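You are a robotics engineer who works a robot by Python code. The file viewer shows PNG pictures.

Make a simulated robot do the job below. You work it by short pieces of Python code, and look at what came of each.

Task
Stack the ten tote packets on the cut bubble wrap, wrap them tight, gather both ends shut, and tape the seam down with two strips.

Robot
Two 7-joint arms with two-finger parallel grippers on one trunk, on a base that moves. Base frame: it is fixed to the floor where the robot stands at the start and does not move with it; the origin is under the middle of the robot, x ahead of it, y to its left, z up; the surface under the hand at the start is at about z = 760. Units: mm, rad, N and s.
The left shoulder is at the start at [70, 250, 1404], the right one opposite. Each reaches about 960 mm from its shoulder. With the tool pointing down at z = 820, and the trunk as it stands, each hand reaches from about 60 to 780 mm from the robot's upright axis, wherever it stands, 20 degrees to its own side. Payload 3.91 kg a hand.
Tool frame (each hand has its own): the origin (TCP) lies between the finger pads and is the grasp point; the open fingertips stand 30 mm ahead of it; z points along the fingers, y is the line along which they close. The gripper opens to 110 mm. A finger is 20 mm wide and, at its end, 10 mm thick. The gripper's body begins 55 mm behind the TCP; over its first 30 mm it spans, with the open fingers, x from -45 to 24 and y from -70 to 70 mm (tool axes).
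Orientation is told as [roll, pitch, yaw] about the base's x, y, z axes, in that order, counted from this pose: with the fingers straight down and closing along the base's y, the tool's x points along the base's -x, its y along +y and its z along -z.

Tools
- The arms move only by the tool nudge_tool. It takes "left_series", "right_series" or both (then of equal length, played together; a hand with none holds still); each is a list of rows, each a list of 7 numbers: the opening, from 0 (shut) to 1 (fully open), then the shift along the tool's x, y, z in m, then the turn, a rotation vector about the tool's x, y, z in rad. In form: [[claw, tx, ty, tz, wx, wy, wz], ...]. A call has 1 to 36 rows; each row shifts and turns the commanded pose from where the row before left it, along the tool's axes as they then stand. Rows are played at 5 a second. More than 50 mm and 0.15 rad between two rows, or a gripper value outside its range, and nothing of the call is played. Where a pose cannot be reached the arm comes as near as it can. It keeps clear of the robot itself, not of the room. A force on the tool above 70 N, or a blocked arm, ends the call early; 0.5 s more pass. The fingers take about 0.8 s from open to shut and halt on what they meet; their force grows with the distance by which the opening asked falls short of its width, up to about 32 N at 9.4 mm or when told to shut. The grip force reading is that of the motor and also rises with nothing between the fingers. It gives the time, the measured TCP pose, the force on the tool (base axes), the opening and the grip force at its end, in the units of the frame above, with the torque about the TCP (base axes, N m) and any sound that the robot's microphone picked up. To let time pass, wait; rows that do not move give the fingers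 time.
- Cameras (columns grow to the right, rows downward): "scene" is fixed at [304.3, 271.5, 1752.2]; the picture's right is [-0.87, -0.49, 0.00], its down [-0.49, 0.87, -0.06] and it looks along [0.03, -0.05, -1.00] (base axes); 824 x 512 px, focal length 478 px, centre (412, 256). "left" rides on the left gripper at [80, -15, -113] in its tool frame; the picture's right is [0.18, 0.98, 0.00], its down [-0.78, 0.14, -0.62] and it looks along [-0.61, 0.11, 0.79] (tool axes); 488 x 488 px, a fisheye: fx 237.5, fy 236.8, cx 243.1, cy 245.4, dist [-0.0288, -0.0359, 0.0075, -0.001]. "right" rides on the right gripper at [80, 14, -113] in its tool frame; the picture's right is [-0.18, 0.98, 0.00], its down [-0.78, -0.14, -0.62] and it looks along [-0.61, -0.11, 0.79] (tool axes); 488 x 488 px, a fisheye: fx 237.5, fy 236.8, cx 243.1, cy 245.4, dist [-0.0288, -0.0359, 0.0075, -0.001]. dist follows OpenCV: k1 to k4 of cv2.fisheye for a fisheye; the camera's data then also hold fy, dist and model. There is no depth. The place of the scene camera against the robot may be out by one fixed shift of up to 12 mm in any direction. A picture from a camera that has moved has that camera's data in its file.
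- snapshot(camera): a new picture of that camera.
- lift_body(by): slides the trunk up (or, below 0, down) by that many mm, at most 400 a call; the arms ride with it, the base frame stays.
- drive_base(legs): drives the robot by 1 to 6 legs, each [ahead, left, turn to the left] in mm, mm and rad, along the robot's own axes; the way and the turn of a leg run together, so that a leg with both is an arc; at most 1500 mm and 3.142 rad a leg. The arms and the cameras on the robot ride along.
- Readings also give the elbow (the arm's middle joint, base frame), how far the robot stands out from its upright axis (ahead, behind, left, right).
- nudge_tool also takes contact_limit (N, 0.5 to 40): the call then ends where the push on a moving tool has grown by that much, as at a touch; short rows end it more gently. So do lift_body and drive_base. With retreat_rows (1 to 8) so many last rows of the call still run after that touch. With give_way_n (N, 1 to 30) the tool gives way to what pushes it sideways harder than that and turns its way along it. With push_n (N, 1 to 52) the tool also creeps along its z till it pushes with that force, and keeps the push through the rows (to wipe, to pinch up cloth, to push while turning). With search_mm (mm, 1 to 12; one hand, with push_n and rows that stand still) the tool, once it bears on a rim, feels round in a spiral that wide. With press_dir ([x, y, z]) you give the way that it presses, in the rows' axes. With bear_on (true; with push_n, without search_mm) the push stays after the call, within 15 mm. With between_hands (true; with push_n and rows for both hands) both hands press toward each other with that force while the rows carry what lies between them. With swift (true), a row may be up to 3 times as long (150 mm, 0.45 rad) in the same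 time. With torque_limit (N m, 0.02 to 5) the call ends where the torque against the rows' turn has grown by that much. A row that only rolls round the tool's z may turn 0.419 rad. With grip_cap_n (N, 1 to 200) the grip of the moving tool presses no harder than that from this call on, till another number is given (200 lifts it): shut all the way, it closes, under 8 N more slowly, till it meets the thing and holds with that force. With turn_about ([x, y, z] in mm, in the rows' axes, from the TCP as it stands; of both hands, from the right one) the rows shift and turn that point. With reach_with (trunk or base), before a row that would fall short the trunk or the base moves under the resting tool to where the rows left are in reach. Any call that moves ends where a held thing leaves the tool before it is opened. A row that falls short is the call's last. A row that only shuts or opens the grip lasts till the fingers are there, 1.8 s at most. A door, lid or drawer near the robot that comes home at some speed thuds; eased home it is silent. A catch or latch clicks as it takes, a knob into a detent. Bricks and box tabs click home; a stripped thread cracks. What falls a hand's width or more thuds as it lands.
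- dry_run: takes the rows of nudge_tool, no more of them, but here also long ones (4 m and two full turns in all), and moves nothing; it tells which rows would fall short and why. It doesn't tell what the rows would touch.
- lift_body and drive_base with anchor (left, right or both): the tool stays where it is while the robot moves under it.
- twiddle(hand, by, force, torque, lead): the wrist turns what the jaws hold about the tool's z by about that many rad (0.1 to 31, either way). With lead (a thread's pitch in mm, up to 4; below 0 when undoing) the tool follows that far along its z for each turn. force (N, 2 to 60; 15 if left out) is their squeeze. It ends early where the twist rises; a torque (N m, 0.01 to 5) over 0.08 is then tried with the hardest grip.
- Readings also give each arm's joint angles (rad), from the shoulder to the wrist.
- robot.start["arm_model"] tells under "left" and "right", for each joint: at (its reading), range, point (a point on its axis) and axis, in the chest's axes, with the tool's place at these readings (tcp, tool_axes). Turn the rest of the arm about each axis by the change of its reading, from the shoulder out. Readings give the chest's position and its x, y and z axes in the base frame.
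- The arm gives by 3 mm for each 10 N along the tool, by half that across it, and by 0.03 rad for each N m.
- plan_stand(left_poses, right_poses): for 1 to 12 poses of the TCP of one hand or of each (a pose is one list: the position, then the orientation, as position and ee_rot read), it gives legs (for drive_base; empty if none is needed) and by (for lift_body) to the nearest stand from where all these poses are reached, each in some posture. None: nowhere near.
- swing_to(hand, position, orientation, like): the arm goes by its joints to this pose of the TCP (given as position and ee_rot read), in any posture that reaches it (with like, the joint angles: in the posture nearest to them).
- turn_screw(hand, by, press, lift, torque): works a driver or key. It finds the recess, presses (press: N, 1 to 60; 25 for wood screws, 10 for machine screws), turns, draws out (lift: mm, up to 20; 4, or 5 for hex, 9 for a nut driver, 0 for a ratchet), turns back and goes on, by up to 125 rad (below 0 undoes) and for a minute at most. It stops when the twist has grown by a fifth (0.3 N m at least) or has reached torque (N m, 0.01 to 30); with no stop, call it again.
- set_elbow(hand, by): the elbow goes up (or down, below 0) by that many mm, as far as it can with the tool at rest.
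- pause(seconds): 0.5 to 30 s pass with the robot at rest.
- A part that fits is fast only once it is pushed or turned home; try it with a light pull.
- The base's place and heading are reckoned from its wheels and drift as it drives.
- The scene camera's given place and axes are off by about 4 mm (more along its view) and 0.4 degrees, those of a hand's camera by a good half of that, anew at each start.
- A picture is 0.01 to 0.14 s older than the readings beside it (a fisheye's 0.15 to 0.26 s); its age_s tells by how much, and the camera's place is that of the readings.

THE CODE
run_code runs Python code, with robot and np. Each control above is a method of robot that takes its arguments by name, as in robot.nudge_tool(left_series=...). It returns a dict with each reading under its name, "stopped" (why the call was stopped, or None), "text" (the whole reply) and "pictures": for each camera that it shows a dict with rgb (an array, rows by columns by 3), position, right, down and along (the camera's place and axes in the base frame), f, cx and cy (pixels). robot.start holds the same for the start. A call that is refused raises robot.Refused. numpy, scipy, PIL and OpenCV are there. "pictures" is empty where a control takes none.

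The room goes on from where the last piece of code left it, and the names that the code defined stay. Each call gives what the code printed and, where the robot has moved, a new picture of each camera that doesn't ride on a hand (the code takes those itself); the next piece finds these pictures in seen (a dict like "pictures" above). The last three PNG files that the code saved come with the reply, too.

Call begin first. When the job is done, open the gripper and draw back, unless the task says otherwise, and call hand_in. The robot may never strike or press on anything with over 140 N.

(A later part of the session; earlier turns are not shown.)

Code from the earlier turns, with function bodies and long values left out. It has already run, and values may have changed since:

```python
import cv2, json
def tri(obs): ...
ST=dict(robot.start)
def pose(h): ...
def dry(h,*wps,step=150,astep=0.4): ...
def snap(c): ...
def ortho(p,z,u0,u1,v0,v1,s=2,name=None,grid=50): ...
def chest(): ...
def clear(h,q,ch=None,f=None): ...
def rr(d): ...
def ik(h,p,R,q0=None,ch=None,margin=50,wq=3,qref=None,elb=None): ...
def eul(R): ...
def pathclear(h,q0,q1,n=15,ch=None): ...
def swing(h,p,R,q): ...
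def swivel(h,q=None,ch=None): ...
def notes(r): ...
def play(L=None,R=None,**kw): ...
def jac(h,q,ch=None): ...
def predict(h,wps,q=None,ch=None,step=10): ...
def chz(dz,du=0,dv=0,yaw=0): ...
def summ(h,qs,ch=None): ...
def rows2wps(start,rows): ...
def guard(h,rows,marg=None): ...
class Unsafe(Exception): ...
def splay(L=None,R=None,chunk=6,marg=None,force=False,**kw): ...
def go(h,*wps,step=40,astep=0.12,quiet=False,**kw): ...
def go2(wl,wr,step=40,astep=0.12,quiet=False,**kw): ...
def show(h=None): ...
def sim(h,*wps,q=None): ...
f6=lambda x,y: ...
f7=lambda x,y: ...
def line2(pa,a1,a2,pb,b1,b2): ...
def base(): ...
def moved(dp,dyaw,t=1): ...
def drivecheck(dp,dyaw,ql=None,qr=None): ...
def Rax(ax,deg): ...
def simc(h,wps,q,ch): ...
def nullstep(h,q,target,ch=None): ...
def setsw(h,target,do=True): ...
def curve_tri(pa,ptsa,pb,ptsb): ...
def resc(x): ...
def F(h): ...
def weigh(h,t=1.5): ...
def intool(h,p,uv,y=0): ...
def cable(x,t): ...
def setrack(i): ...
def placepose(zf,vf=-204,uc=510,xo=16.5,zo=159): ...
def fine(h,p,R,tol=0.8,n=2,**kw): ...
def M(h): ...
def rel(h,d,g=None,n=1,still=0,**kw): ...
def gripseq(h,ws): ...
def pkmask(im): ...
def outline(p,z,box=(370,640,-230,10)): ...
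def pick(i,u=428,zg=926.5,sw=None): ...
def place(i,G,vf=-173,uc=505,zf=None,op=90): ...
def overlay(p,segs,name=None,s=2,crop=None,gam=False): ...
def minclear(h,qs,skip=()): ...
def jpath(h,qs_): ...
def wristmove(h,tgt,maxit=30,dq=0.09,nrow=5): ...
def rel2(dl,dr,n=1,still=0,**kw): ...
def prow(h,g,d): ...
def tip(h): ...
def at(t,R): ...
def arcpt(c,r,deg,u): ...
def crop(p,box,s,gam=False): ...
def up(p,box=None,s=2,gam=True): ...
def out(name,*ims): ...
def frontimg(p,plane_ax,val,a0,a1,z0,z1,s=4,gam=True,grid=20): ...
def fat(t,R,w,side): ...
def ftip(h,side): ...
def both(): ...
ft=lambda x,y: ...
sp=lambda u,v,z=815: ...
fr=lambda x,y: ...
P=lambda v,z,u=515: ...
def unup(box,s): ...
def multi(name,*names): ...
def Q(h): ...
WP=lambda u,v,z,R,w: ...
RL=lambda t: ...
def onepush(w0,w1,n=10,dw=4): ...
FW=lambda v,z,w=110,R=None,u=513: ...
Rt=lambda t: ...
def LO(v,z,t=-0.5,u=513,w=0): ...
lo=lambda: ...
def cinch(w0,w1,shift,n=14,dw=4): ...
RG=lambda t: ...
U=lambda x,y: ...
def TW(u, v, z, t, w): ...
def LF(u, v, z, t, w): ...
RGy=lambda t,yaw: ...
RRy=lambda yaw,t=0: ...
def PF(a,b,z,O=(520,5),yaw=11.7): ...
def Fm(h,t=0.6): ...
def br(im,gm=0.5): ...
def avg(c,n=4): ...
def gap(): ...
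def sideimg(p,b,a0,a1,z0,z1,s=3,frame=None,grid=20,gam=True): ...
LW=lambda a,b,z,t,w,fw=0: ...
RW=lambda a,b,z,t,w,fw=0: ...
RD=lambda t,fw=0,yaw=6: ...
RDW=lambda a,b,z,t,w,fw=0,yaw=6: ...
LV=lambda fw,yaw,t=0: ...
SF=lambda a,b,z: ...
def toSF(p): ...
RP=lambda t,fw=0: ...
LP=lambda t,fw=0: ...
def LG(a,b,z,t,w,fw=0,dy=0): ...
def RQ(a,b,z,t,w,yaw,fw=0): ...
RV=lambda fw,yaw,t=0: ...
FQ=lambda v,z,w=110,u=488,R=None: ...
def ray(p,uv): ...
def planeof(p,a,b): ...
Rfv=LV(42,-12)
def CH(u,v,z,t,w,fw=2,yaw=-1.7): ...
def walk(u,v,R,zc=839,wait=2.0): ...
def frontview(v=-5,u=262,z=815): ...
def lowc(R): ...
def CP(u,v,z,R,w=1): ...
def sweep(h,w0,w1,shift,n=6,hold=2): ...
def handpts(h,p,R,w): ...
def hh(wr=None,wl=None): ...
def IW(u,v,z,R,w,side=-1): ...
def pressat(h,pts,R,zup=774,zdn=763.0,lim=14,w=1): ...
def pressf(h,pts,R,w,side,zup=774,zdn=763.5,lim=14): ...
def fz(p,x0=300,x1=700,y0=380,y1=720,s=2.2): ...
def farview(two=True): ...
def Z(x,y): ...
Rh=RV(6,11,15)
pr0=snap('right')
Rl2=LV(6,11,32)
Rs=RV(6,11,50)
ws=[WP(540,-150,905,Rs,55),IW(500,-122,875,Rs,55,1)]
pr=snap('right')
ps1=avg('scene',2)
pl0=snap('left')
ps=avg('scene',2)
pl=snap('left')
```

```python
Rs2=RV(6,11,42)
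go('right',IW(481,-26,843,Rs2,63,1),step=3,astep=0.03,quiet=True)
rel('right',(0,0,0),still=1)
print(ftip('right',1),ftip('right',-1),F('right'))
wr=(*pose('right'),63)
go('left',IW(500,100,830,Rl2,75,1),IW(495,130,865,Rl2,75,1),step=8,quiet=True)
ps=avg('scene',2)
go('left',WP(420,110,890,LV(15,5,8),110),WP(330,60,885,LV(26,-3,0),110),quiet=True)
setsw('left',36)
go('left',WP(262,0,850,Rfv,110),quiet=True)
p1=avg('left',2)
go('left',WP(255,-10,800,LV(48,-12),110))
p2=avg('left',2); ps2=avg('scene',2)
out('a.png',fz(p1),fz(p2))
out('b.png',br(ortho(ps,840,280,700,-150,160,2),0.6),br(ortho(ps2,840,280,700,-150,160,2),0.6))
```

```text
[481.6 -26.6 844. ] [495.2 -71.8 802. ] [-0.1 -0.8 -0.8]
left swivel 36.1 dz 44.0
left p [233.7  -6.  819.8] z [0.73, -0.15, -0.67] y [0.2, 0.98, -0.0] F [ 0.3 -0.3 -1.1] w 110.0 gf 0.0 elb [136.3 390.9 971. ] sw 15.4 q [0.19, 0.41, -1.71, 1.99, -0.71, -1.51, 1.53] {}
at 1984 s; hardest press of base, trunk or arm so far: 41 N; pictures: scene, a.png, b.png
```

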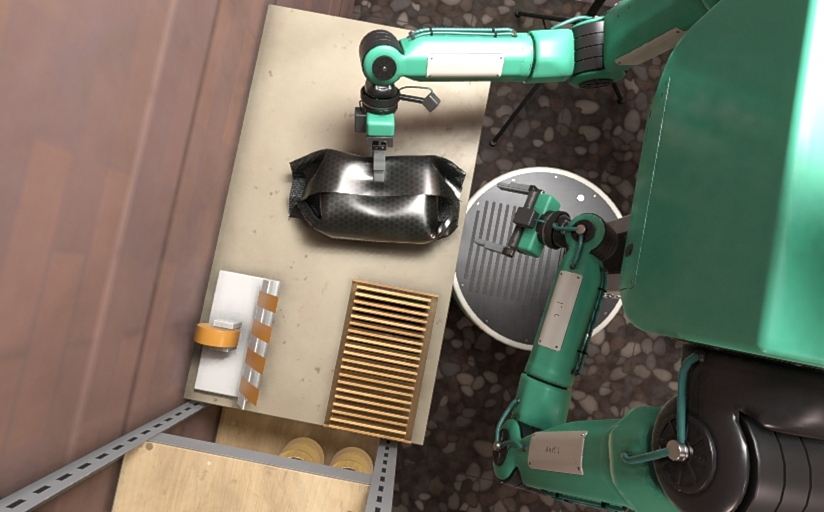

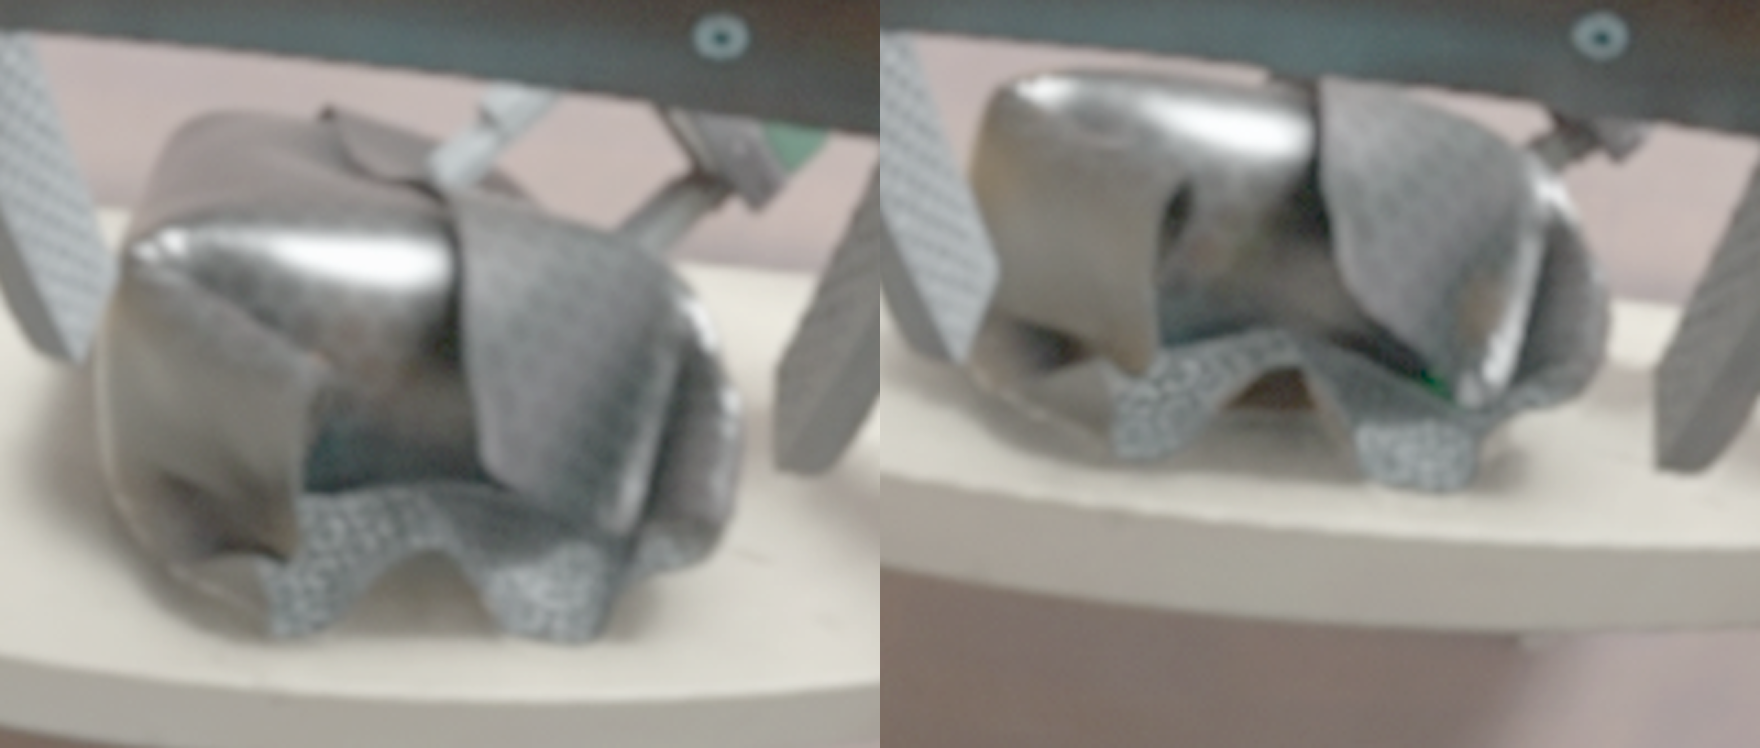

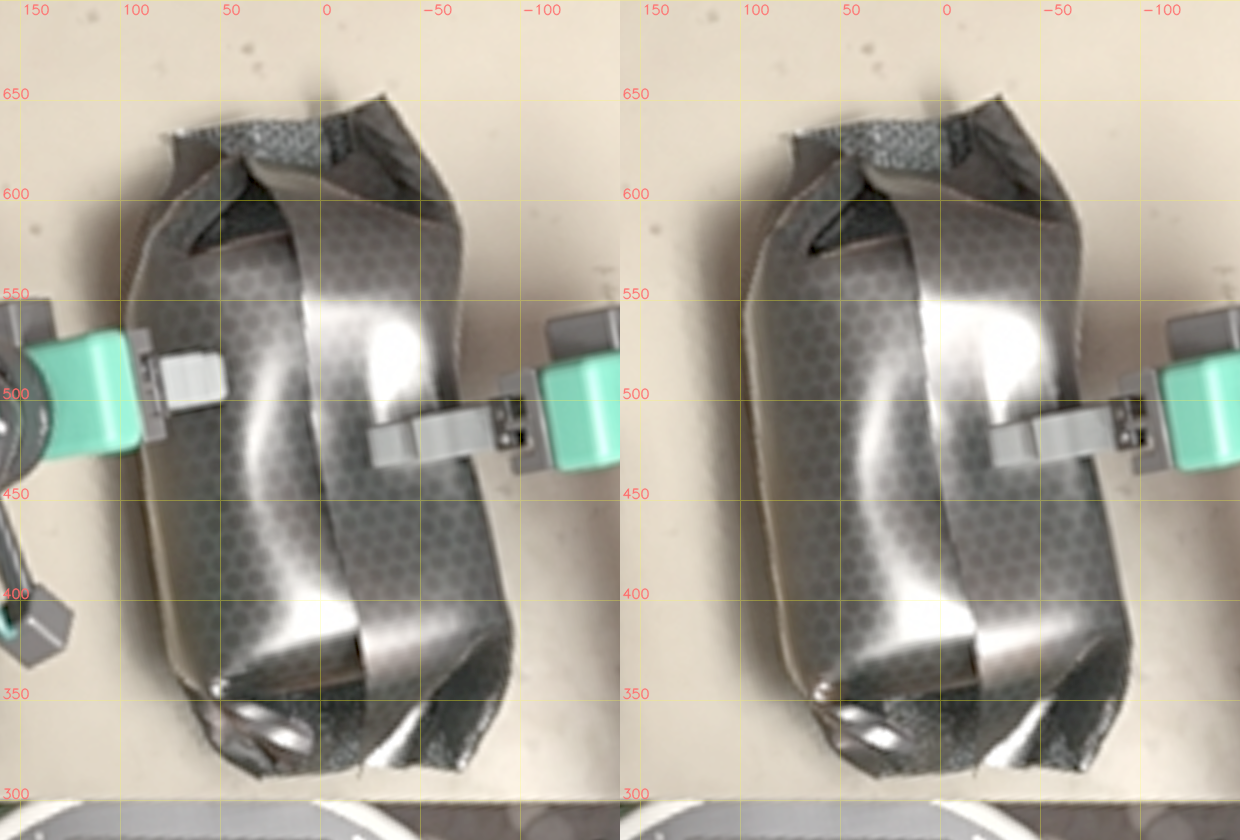

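```python
go('left',WP(262,20,860,Rfv,30),WP(310,70,885,LV(28,-3,0),30),quiet=True)
setsw('left',22)
go('left',WP(390,100,890,LV(15,0,3),30))
setsw('left',5)
Rt=LV(0,-90,-40)
ws=[WP(500,150,915,LV(15,-20,0),30),WP(550,200,930,LV(8,-55,-22),30),WP(575,240,928,Rt,30)]
for k in range(1,4): sim('left',*ws[:k])
sim('left',*ws,WP(620,240,874,Rt,30)); dry('left',*ws,WP(620,240,874,Rt,30))
print([hh(wr,w) for w in ws])
```

```text
left swivel 23.6 dz -22.5
left p [382.5 101.7 920.6] z [0.26, -0.05, -0.96] y [0.02, 1.0, -0.05] F [-0.  -0.1  0.6] w 29.8 gf 0.0 elb [163.2 421.2 994.4] sw 35.8 q [0.22, 0.48, -0.9, 2.23, 0.29, -1.76, 1.03] {}
left swivel 10.6 dz -48.5
left {} lim [1.1, 0.61, 1.98, 0.28, 2.51, 0.18, 2.38] q [0.22, 0.31, -0.47, 2.03, 0.35, -1.81, 0.26] elb [170.9 361.1 970.2] 24.8
left {'post1': 66, 'board': 80} lim [1.1, 0.61, 1.89, 0.28, 2.51, 0.18, 2.38] q [0.4, 0.51, -0.68, 1.99, 0.31, -1.73, -0.19] elb [ 221.3  430.  1018.5] 41.8
left {'post1': 42, 'board': 80} lim [1.1, 0.61, 1.76, 0.28, 2.51, 0.18, 2.38] q [0.38, 0.78, -0.8, 2.04, 0.25, -1.24, -0.62] elb [ 189.9  518.2 1071.9] 59.9
left {'post1': 37, 'board': 77, 'bottle': 119, 'tape': 57} lim [1.1, 0.61, 1.73, 0.28, 2.51, 0.18, 2.34] q [0.41, 0.69, -0.84, 1.81, 0.23, -1.1, -0.66] elb [ 206.9  491.7 1055.2] 58.5
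every row is in reach
[150, 189, 246]
at 1989 s; hardest press of base, trunk or arm so far: 41 N; pictures: scene
```

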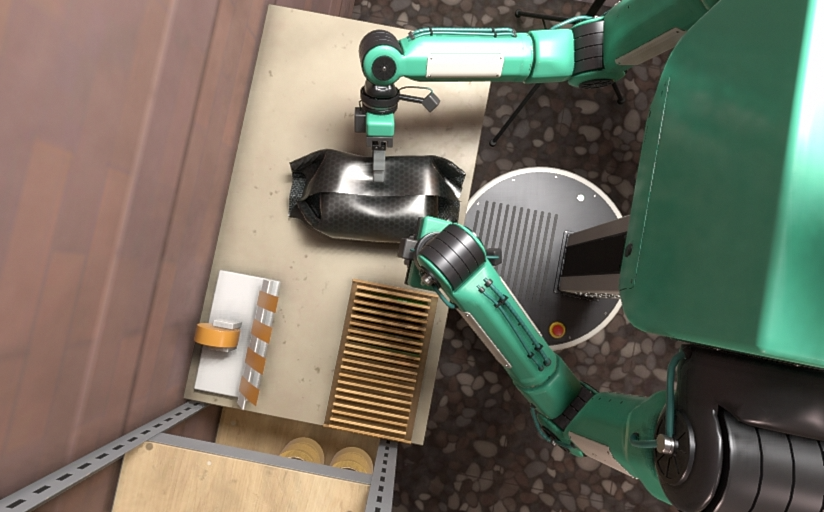

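```python
go('left',*ws[:2],quiet=True)
setsw('left',12)
sim('left',ws[2])
go('left',ws[2])
pl=avg('left',3); ps=avg('scene',2)
out('a.png',br(up(pl),0.8),br(ortho(ps,870,560,720,190,350,4),0.8))
```

```text
left swivel 12.0 dz -64.7
left {'post1': 116} lim [1.26, 0.54, 2.2, 0.48, 2.72, 0.21, 1.95] q [0.11, 0.45, -0.37, 2.03, 0.14, -1.32, -1.05] elb [126.9 413.7 982.1] 32.0
left p [556.6 240.1 950.6] z [0.64, 0.0, -0.77] y [0.77, -0.0, 0.64] F [-0.1 -0.1  0.1] w 29.8 gf 0.1 elb [125.5 413.6 979.5] sw 31.9 q [0.11, 0.44, -0.37, 2.05, 0.13, -1.34, -1.04] {}
at 1995 s; hardest press of base, trunk or arm so far: 41 N; pictures: scene, a.png
```

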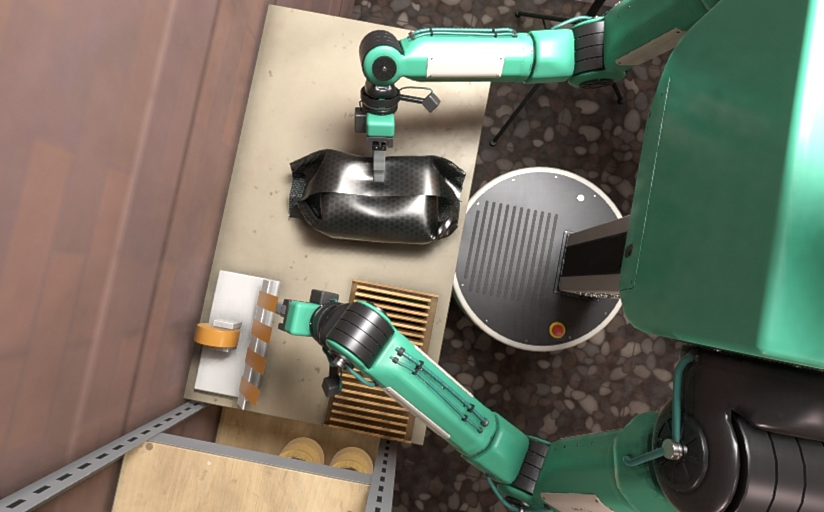

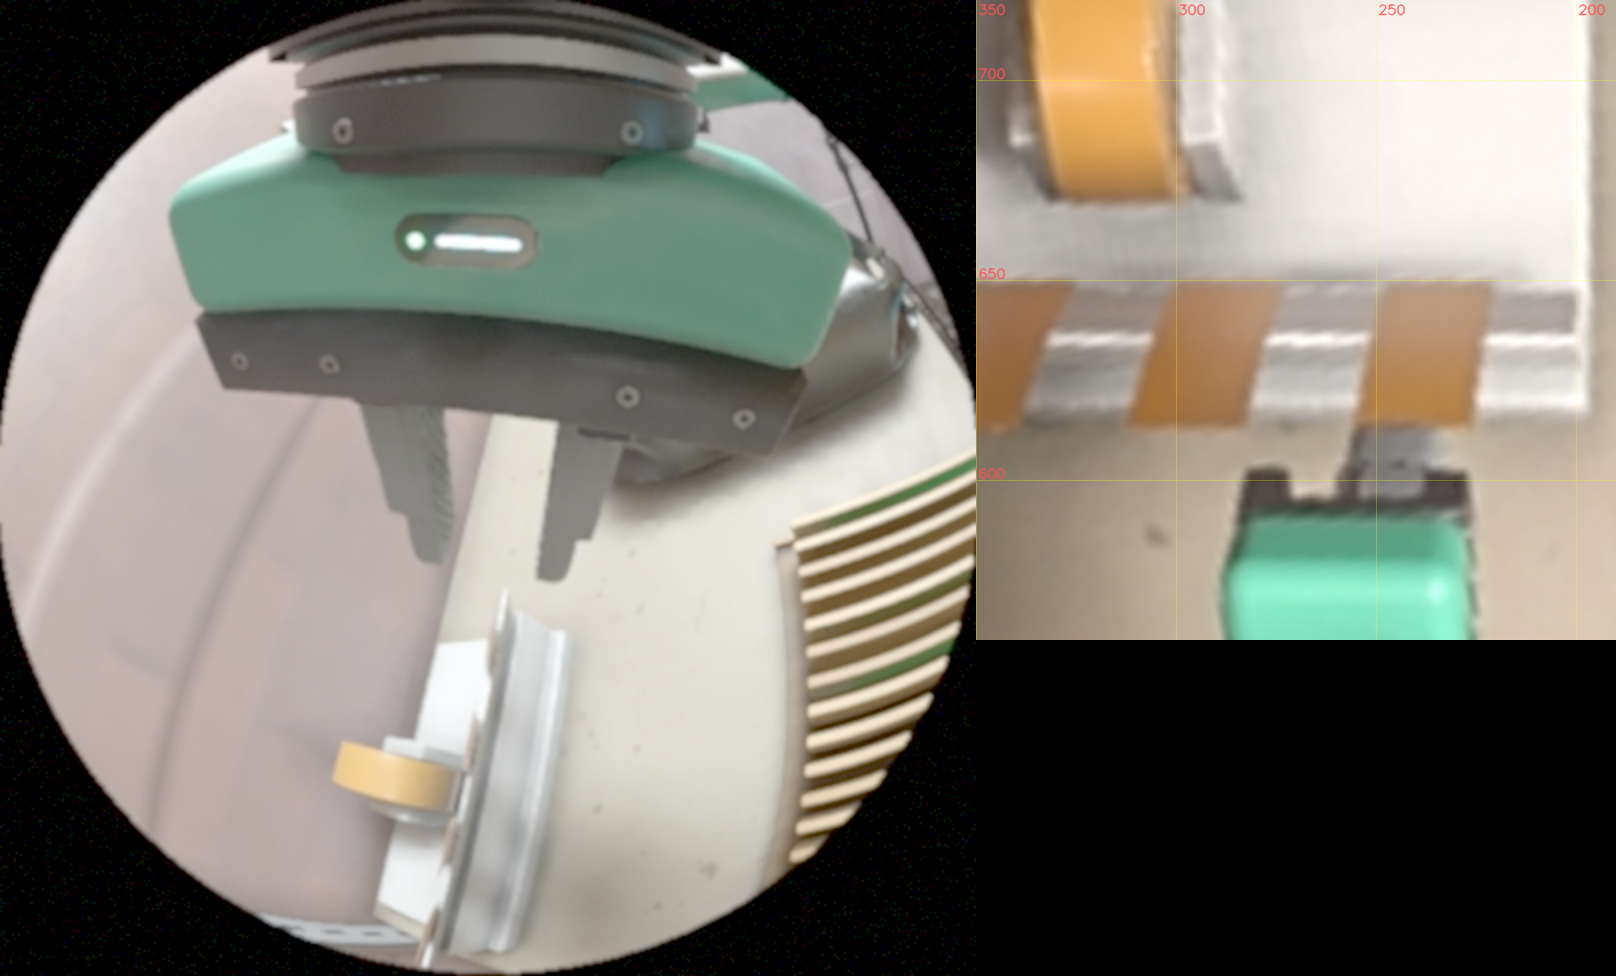

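```python
t0=pl
yv=Rt[:,1]
go('left',WP(*(np.array([575,240,928])+45*yv),Rt,30),quiet=True); t1=avg('left',3)
go('left',WP(*(np.array([575,240,928])-35*yv),Rt,60),quiet=True); t2=avg('left',3)
def zz(p): return cv2.resize(br(up(p),0.9)[500:850,330:730],None,fx=1.6,fy=1.6,interpolation=cv2.INTER_CUBIC)
out('a.png',zz(t0),zz(t1),zz(t2))
```

```text
at 1997 s; hardest press of base, trunk or arm so far: 41 N; pictures: scene, a.png
```

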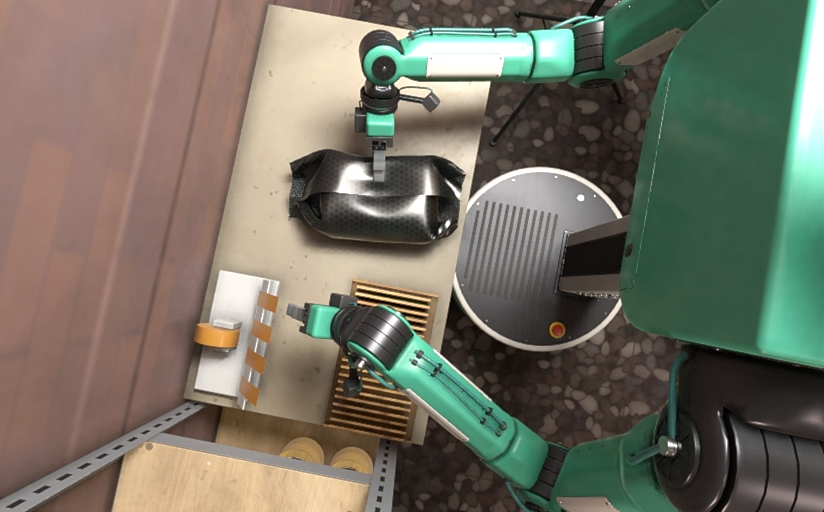

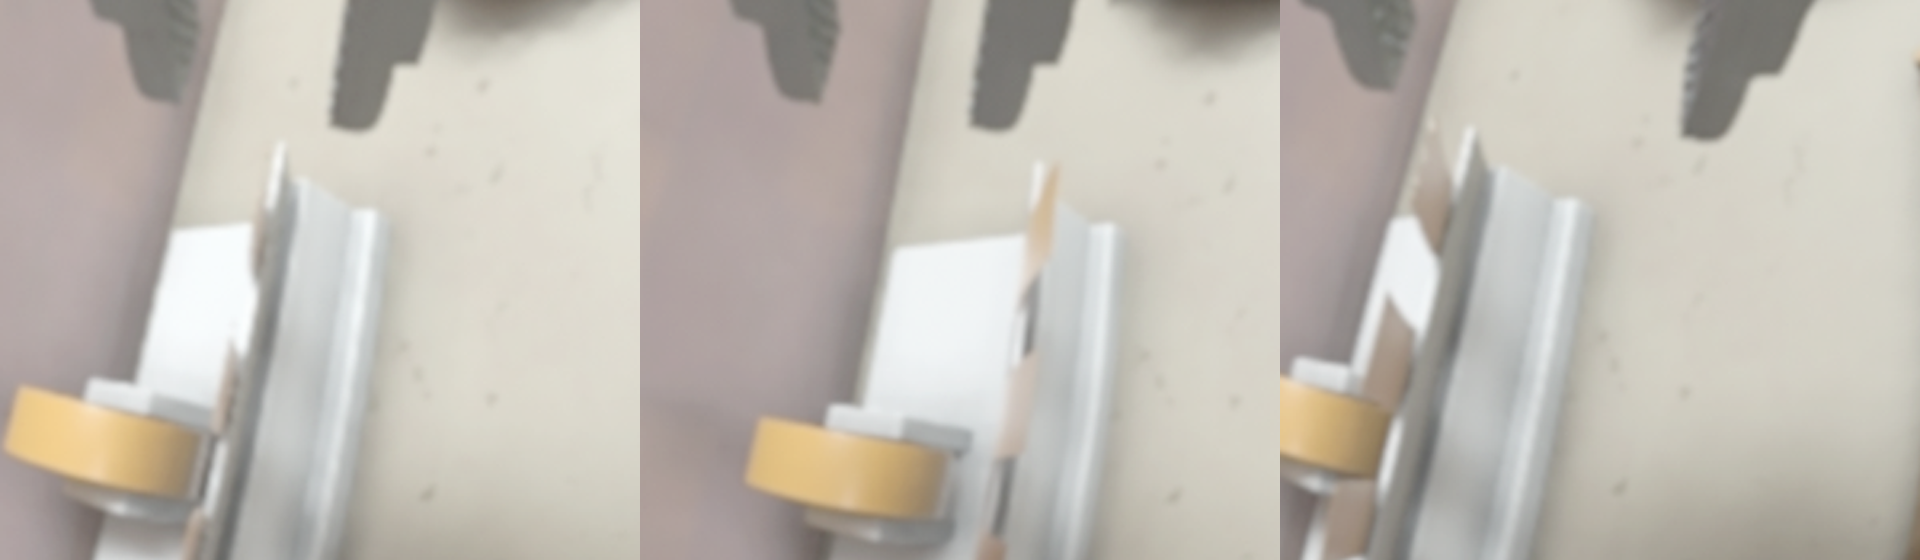

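```python
def Z2(x,y): return U(330+x/1.6,500+y/1.6)
for nm,a,b in [('A',(420,165),(152,115)),('B',(408,258),(132,207)),('A2',(400,352),(110,292)),('B2',(385,457),(85,388)),('blade',(398,162),(193,128))]:
    X,r=tri([(t1,Z2(*a)),(t2,Z2(*b))]); print(nm,np.round(X,1),np.round(r,1),'tool y,z',np.round((X-[575,240,928])@Rt,1))
```

```text
A [610.9 226.2 882.8] [0.8 0.8] tool y,z [-13.8  -1.5  57.7]
B [615.  253.7 877.7] [0.6 0.6] tool y,z [13.7 -1.7 64.3]
A2 [613.2 281.7 878.7] [1.4 1.4] tool y,z [41.7 -2.4 62.3]
B2 [612.5 311.7 879.3] [2.3 2.3] tool y,z [71.7 -2.6 61.4]
blade [650.9 197.3 833.2] [0.4 0.4] tool y,z [-42.7  -2.8 121.4]
at 1997 s; hardest press of base, trunk or arm so far: 41 N; pictures: none, as the robot has not moved
```

```python
ref=np.array([575,240,928.]); zv=Rt[:,2]
TP=lambda z,y=-1.6,dv=0: ref+z*zv+y*yv+np.array([0,dv,0])
go('left',WP(*TP(10),Rt,22),WP(*TP(45),Rt,22),step=12,quiet=True)
a=snap('left')
go('left',WP(*TP(76),Rt,22),step=5,quiet=True,contact_limit=4)
b=avg('left',2); ps=avg('scene',2)
print(tip('left'),TP(76),F('left'))
def zz(p): return cv2.resize(br(up(p),0.9)[420:770,300:700],None,fx=2,fy=2,interpolation=cv2.INTER_CUBIC)
out('a.png',zz(a),zz(b))
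out('b.png',br(ortho(ps,875,560,720,190,350,4),0.8))
```

```text
[622.8 240.4 870. ] [622.6 240.  868.8] [0.4 0.5 0.1]
at 2001 s; hardest press of base, trunk or arm so far: 41 N; pictures: scene, a.png, b.png
```

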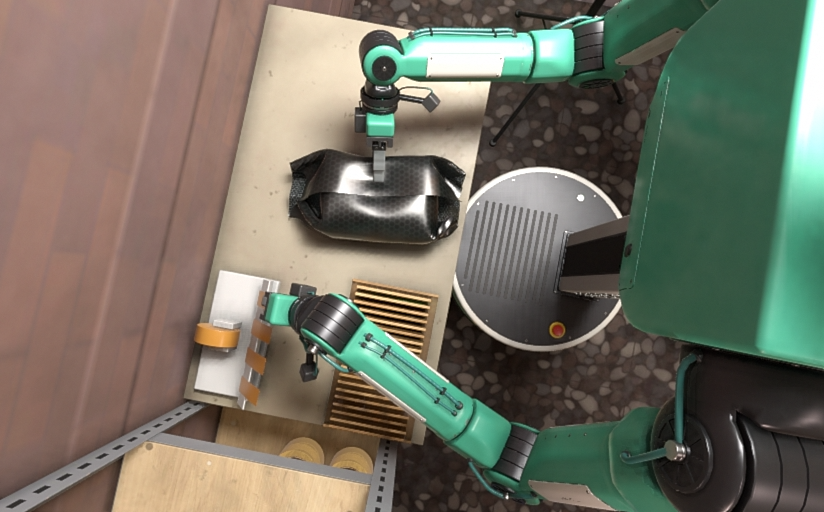

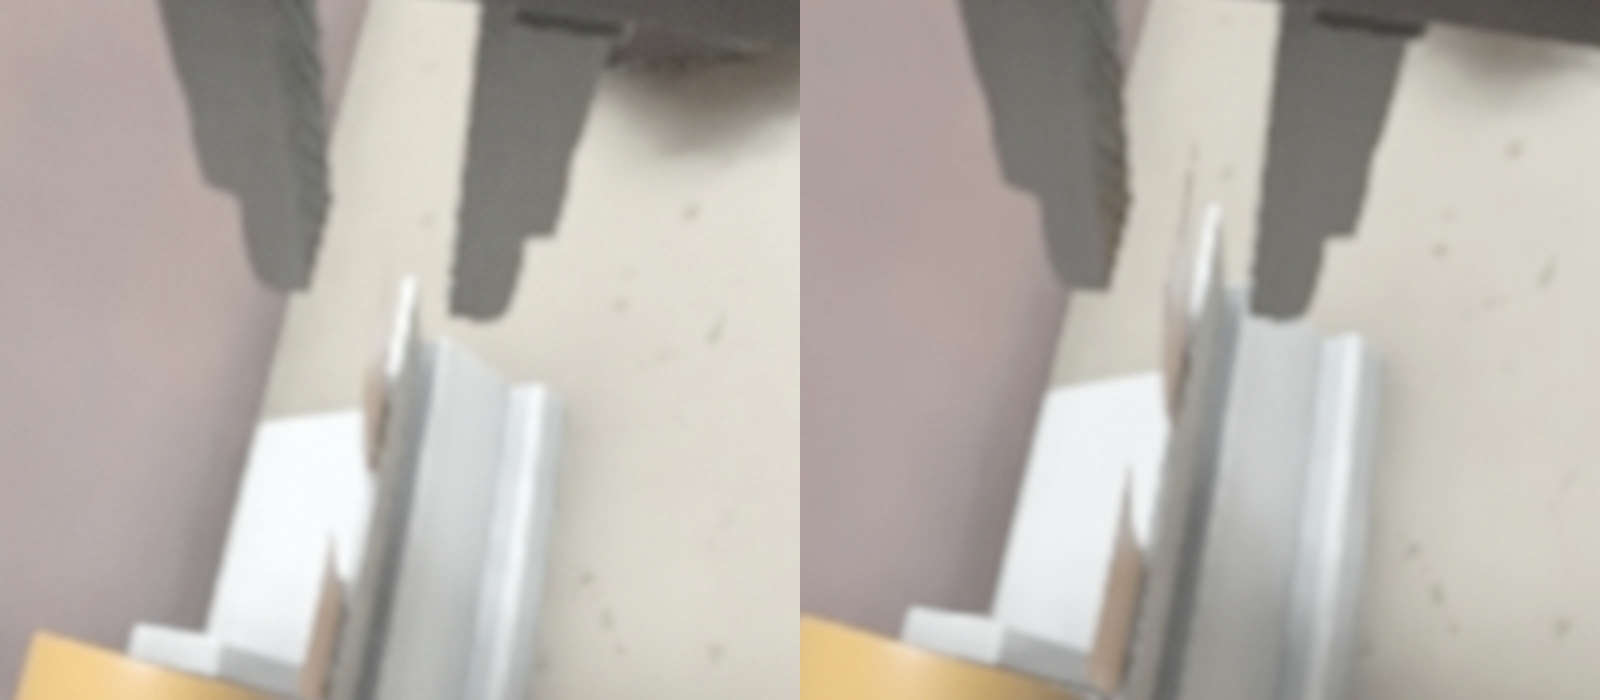

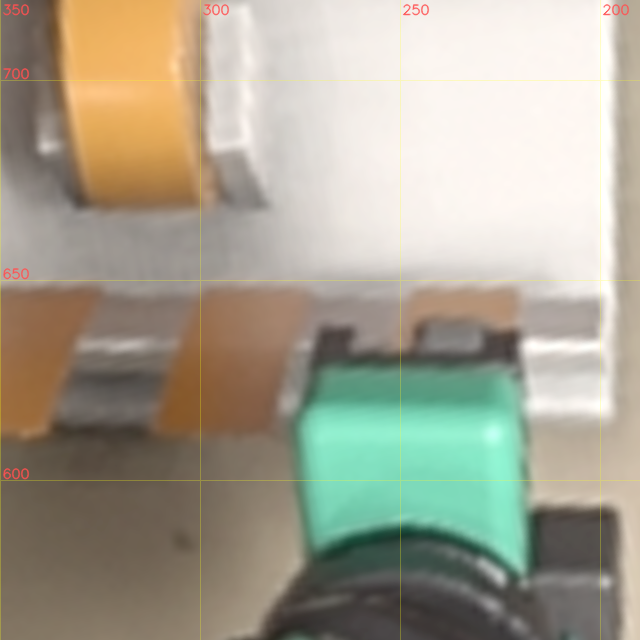

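```python
gripseq('left',[0,0,0]); show('left')
a=snap('left')
go('left',WP(631,240,873,LV(0,-90,-22),0),WP(641,240,876,LV(0,-90,-4),0),step=4,astep=0.08,quiet=True,contact_limit=10)
print(tip('left'),F('left'))
b=snap('left')
out('a.png',zz(a),zz(b))
```

```text
left p [603.6 240.7 893.1] z [0.64, -0.0, -0.77] y [0.77, -0.01, 0.64] F [-0.1  0.   0.4] w 1.5 gf 32.0 elb [151.7 402.1 979.7] sw 31.9 q [0.17, 0.41, -0.41, 1.81, 0.12, -1.16, -1.06] {'tape': 57}
[643.  240.  875.6] [-0.6  0.1  0. ]
at 2005 s; hardest press of base, trunk or arm so far: 41 N; pictures: scene, a.png
```

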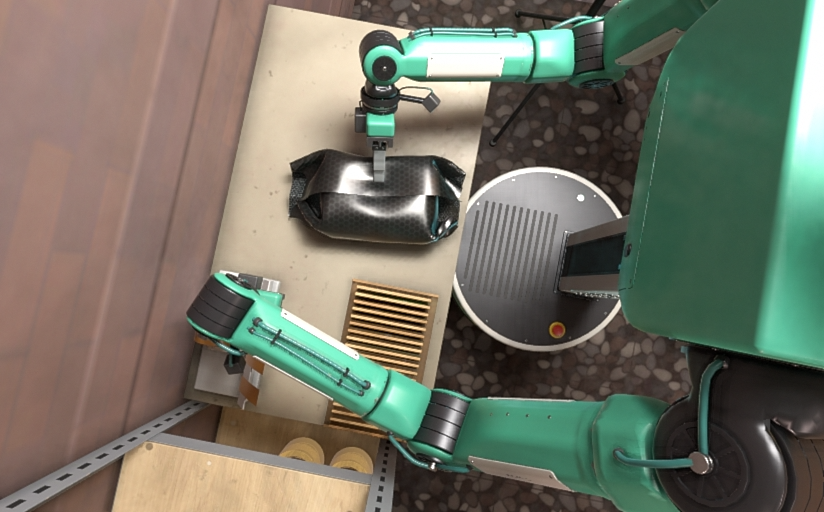

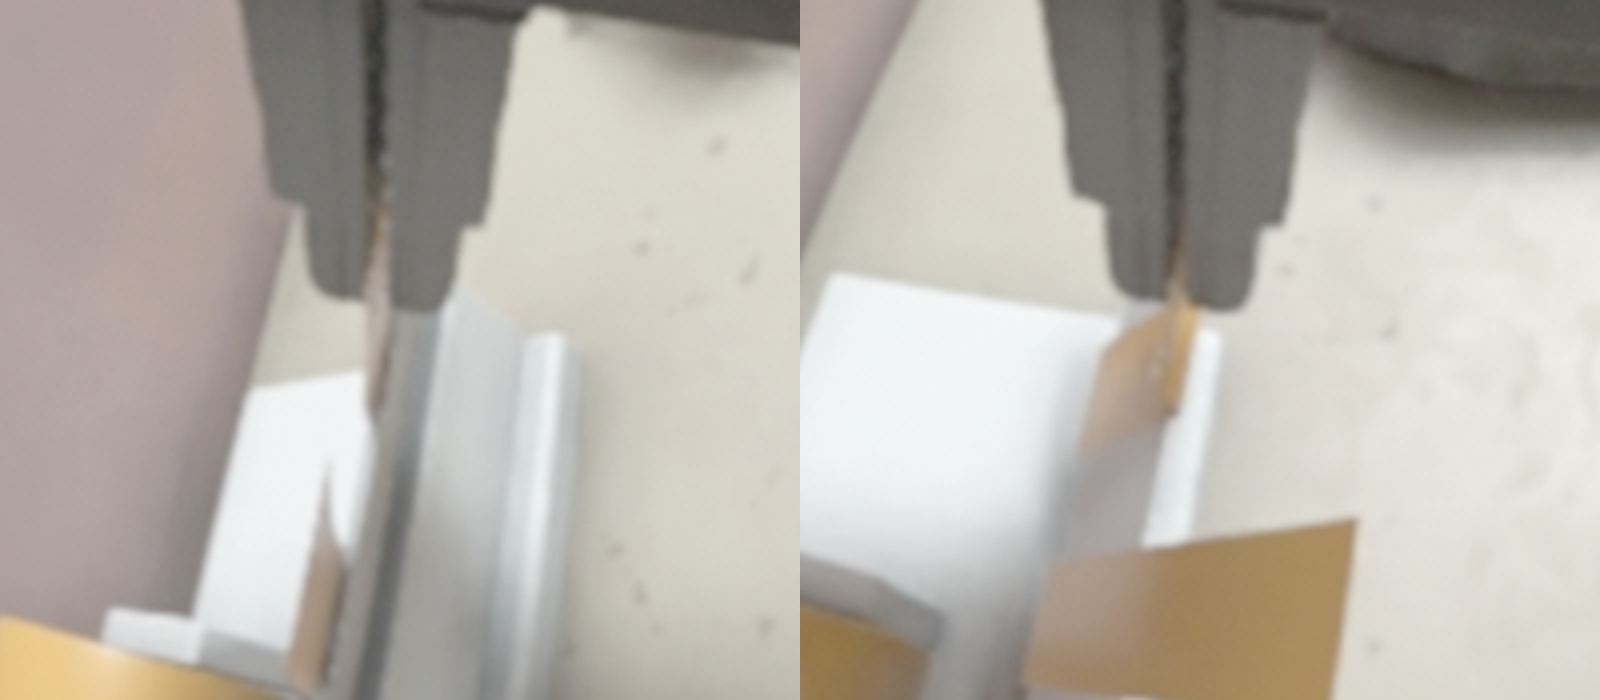

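```python
Rtv=LV(0,-90,-4)
ims=[]
for p in [(655,240,882),(668,240,888),(678,240,896)]:
    r=go('left',WP(*p,Rtv,0),step=3,quiet=True,contact_limit=8)
    print(tip('left'),F('left'),ST['left_width'])
    ims.append(zz(snap('left'))[:,100:700])
    if r['stopped']: break
out('a.png',*ims)
```

```text
[653.1 238.8 881.6] [ 0.4 -0.3 -2.2] 1.5
[668.8 241.2 884.7] [-0.5 -1.2 -7.7] 1.5
[678.4 238.9 899.1] [ 0.4 -0.3 -0.3] 1.5
at 2009 s; hardest press of base, trunk or arm so far: 41 N; pictures: scene, a.png
```

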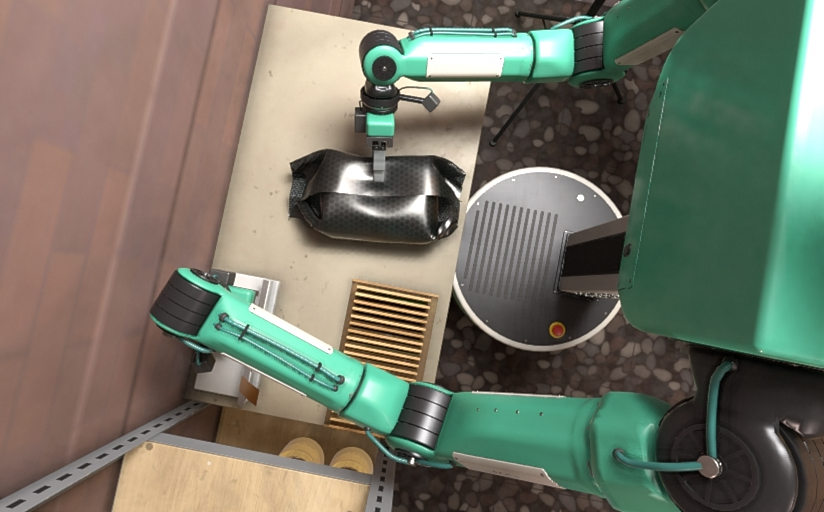

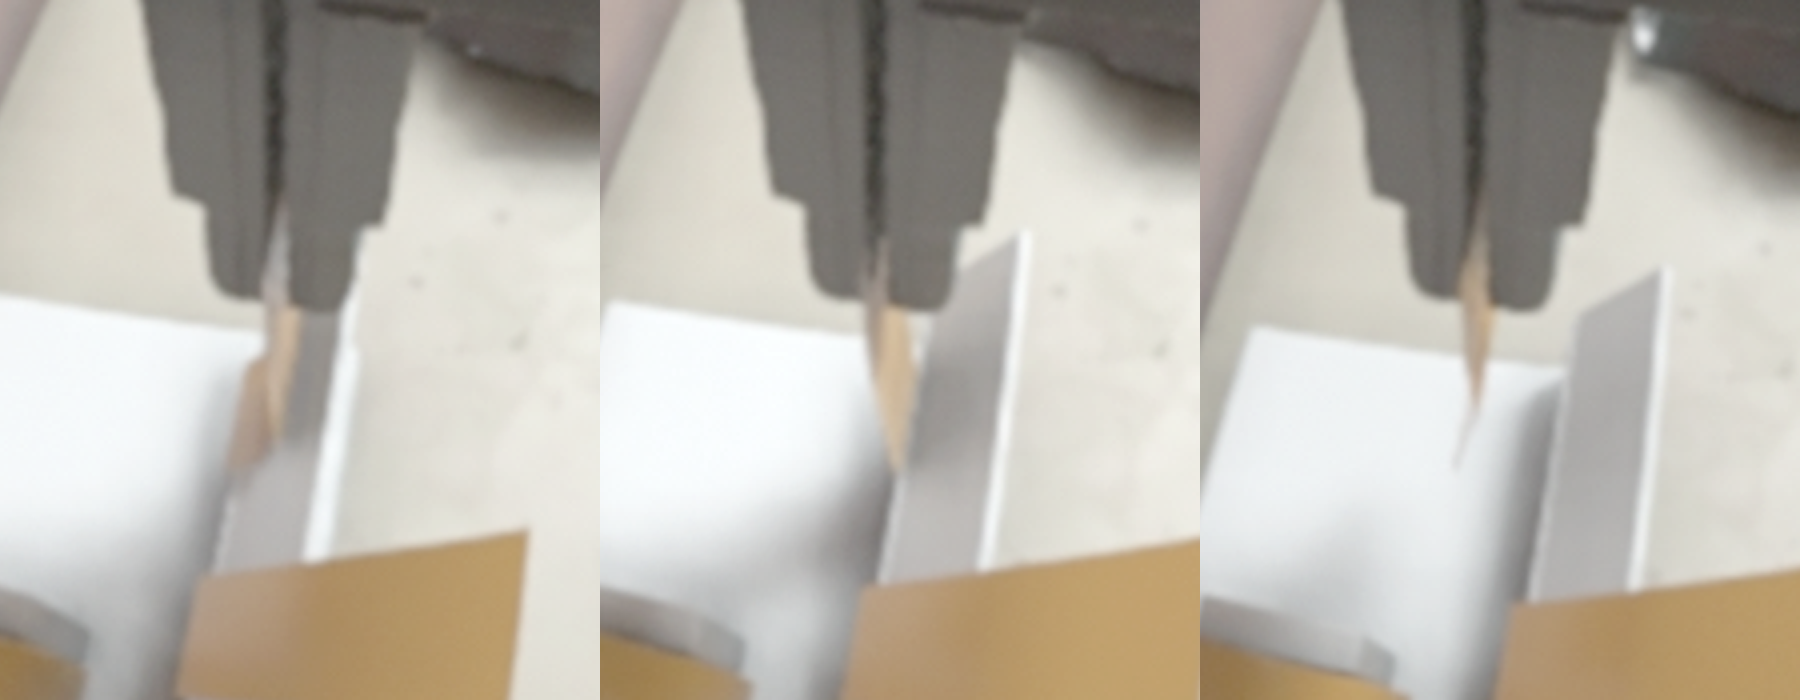

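```python
Rj=LV(5,11,8)
ws=[WP(672,238,915,Rtv,0),WP(640,170,925,LV(5,-70,0),0),WP(540,135,925,LV(12,-25,3),0),WP(440,110,925,LV(14,11,8),0)]
print([hh(wr,w) for w in ws])
for k in range(1,5): sim('left',*ws[:k])
dry('left',*ws)
```

```text
[285, 210, 149, 141]
left {'post1': 63, 'board': 89, 'wall': 69, 'tape': 80} lim [1.79, 0.68, 2.13, 1.14, 2.39, 0.2, 1.77] q [0.65, 0.28, -0.43, 1.37, 0.47, -1.8, -1.22] elb [ 317.1  354.7 1042.9] 28.8
left {'post1': 65, 'board': 89, 'wall': 69, 'tape': 80} lim [1.73, 0.55, 2.13, 1.05, 2.39, 0.1, 1.77] q [0.58, 0.15, -0.35, 1.47, 0.41, -1.91, -0.84] elb [ 304.1  303.8 1019.8] 19.1
left {'post1': 65, 'board': 89, 'wall': 69, 'rack': 103, 'divid': 103, 'tape': 80} lim [1.41, 0.39, 2.13, 0.63, 2.39, 0.06, 1.77] q [0.25, -0.02, -0.21, 1.89, 0.15, -1.94, -0.16] elb [189.3 239.7 958.2] 2.5
left {'post1': 65, 'board': 89, 'wall': 69, 'rack': 103, 'divid': 103, 'tape': 80} lim [1.09, 0.21, 2.13, 0.33, 2.39, 0.06, 1.77] q [-0.06, -0.19, -0.25, 2.18, -0.18, -1.88, 0.31] elb [ 65.4 168.9 948.3] -13.5
every row is in reach
at 2012 s; hardest press of base, trunk or arm so far: 41 N; pictures: scene
```

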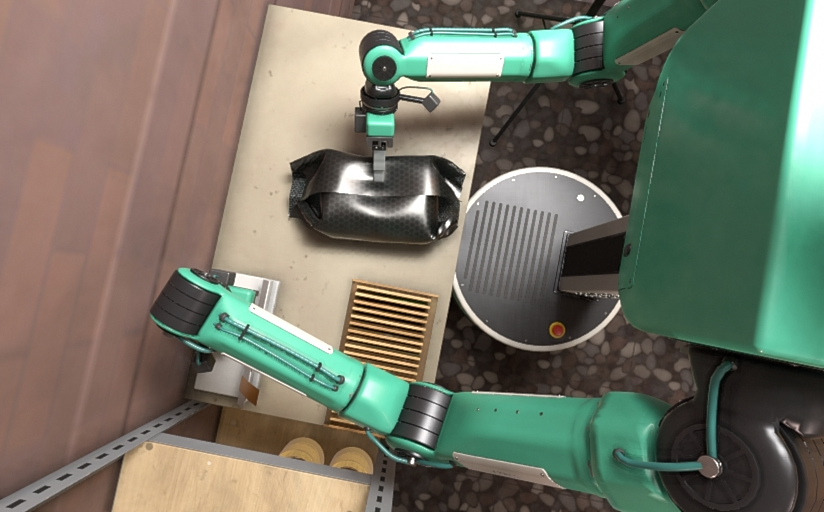

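```python
go('left',WP(672,238,912,Rtv,0),WP(640,165,912,Rax('y',-10)@LV(0,-70,0),0),quiet=True)
setsw('left',38)
ws=[WP(540,140,910,Rax('y',-14)@LV(0,-25,3),0),WP(425,135,905,LV(14,11,8),0)]
sim('left',*ws)
go('left',*ws)
pl=avg('left',2); pr=avg('right',2); ps=avg('scene',2)
out('a.png',br(up(pl),0.8)[350:950,150:900],br(up(pr),0.8)[400:900,0:600])
out('b.png',br(ortho(ps,840,280,700,-150,200,2),0.6))
```

```text
left swivel 36.5 dz 34.8
left {'post1': 56, 'board': 79, 'wall': 117, 'rack': 114, 'divid': 114, 'tape': 105} lim [1.1, 0.51, 1.92, 0.31, 2.35, 0.16, 2.39] q [-0.05, 0.11, -0.37, 2.2, 0.08, -1.83, 0.59] elb [ 68.5 287.9 942. ] 6.1
left p [417.5 138.7 937. ] z [0.26, -0.1, -0.96] y [-0.15, 0.98, -0.14] F [ 0.3  0.4 -0.1] w 1.5 gf 32.1 elb [ 68.6 288.1 939.3] sw 6.4 q [-0.05, 0.12, -0.36, 2.22, 0.09, -1.85, 0.59] {}
at 2021 s; hardest press of base, trunk or arm so far: 41 N; pictures: scene, a.png, b.png
```

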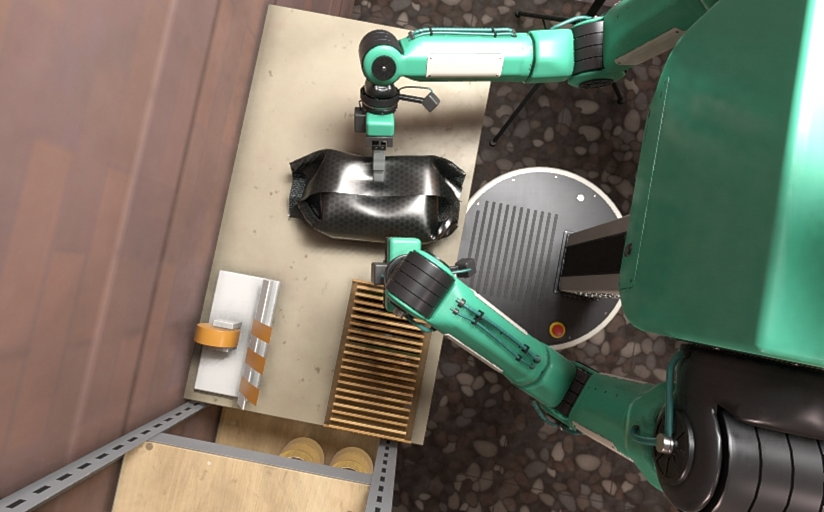

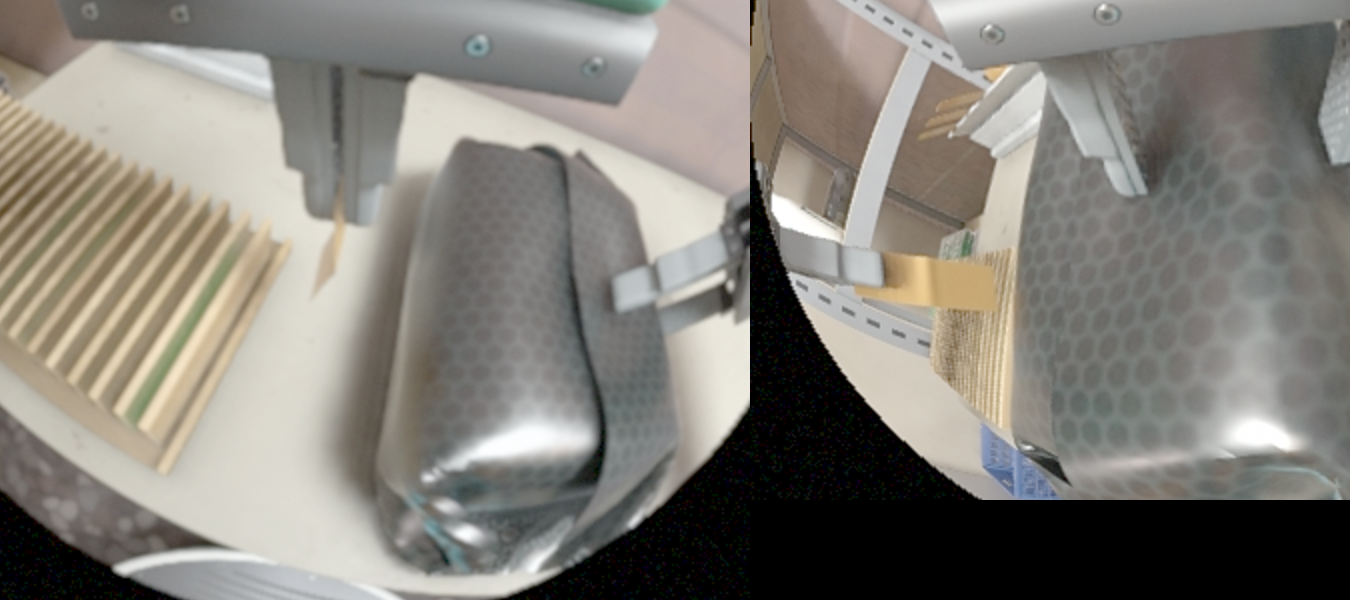

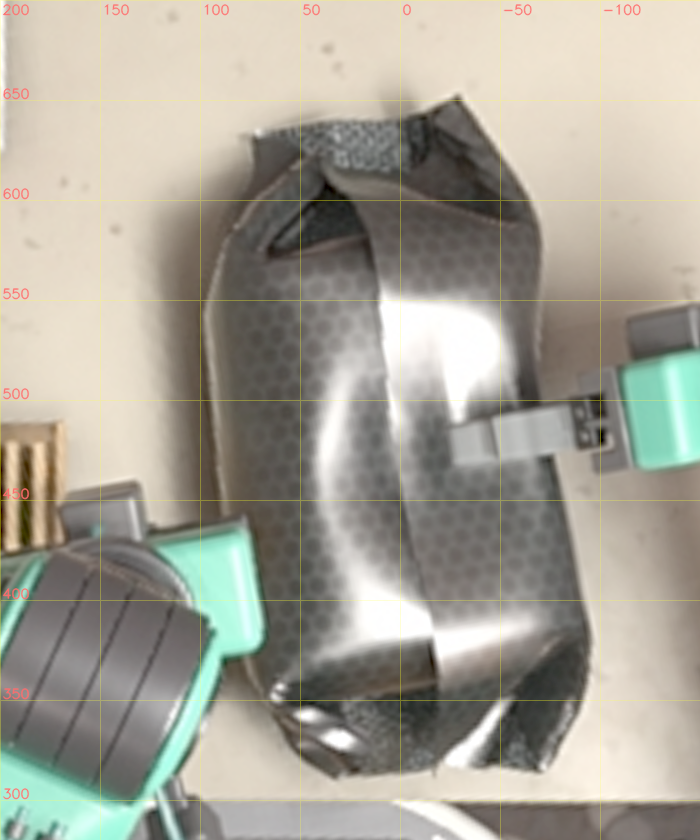

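```python
X,r=tri([(pl,U(462,647)),(pr,U(248,710))]); p,R=pose('left'); print(X,r,'tool',(X-tip('left'))@R)
# shape of the left shoulder: silhouettes from left cam
out('a.png',cv2.resize(br(up(pl),0.7)[450:950,400:900],None,fx=2,fy=2,interpolation=cv2.INTER_CUBIC))
for fw in (0,3,6):
    Rj=LV(fw,11,10)
    ws=[WP(418,70,912,LV(8,11,10),0),WP(428,10,880,Rj,0),WP(433,-22,840,Rj,0)]
    print(fw,[hh(wr,w) for w in ws]); sim('left',*ws)
```

```text
[430.4 137.9 829.1] [2.2 2.2] tool [13.7 12.4 77.1]
0 [109, 45, 6]
left {} lim [1.1, 0.25, 2.06, 0.29, 2.78, 0.07, 2.29] q [0.07, -0.15, -0.51, 1.8, 0.04, -1.81, 0.72] elb [112.9 181.5 947.2] -6.6
3 [109, 46, 3]
left {} lim [1.1, 0.27, 2.03, 0.29, 2.78, 0.07, 2.28] q [0.05, -0.13, -0.53, 1.82, 0.01, -1.77, 0.72] elb [106.2 186.6 945.7] -6.2
6 [109, 46, 7]
left {} lim [1.1, 0.28, 2.01, 0.29, 2.78, 0.07, 2.27] q [0.03, -0.12, -0.56, 1.84, -0.03, -1.74, 0.73] elb [ 99.5 191.8 944.3] -5.8
at 2021 s; hardest press of base, trunk or arm so far: 41 N; pictures: a.png
```

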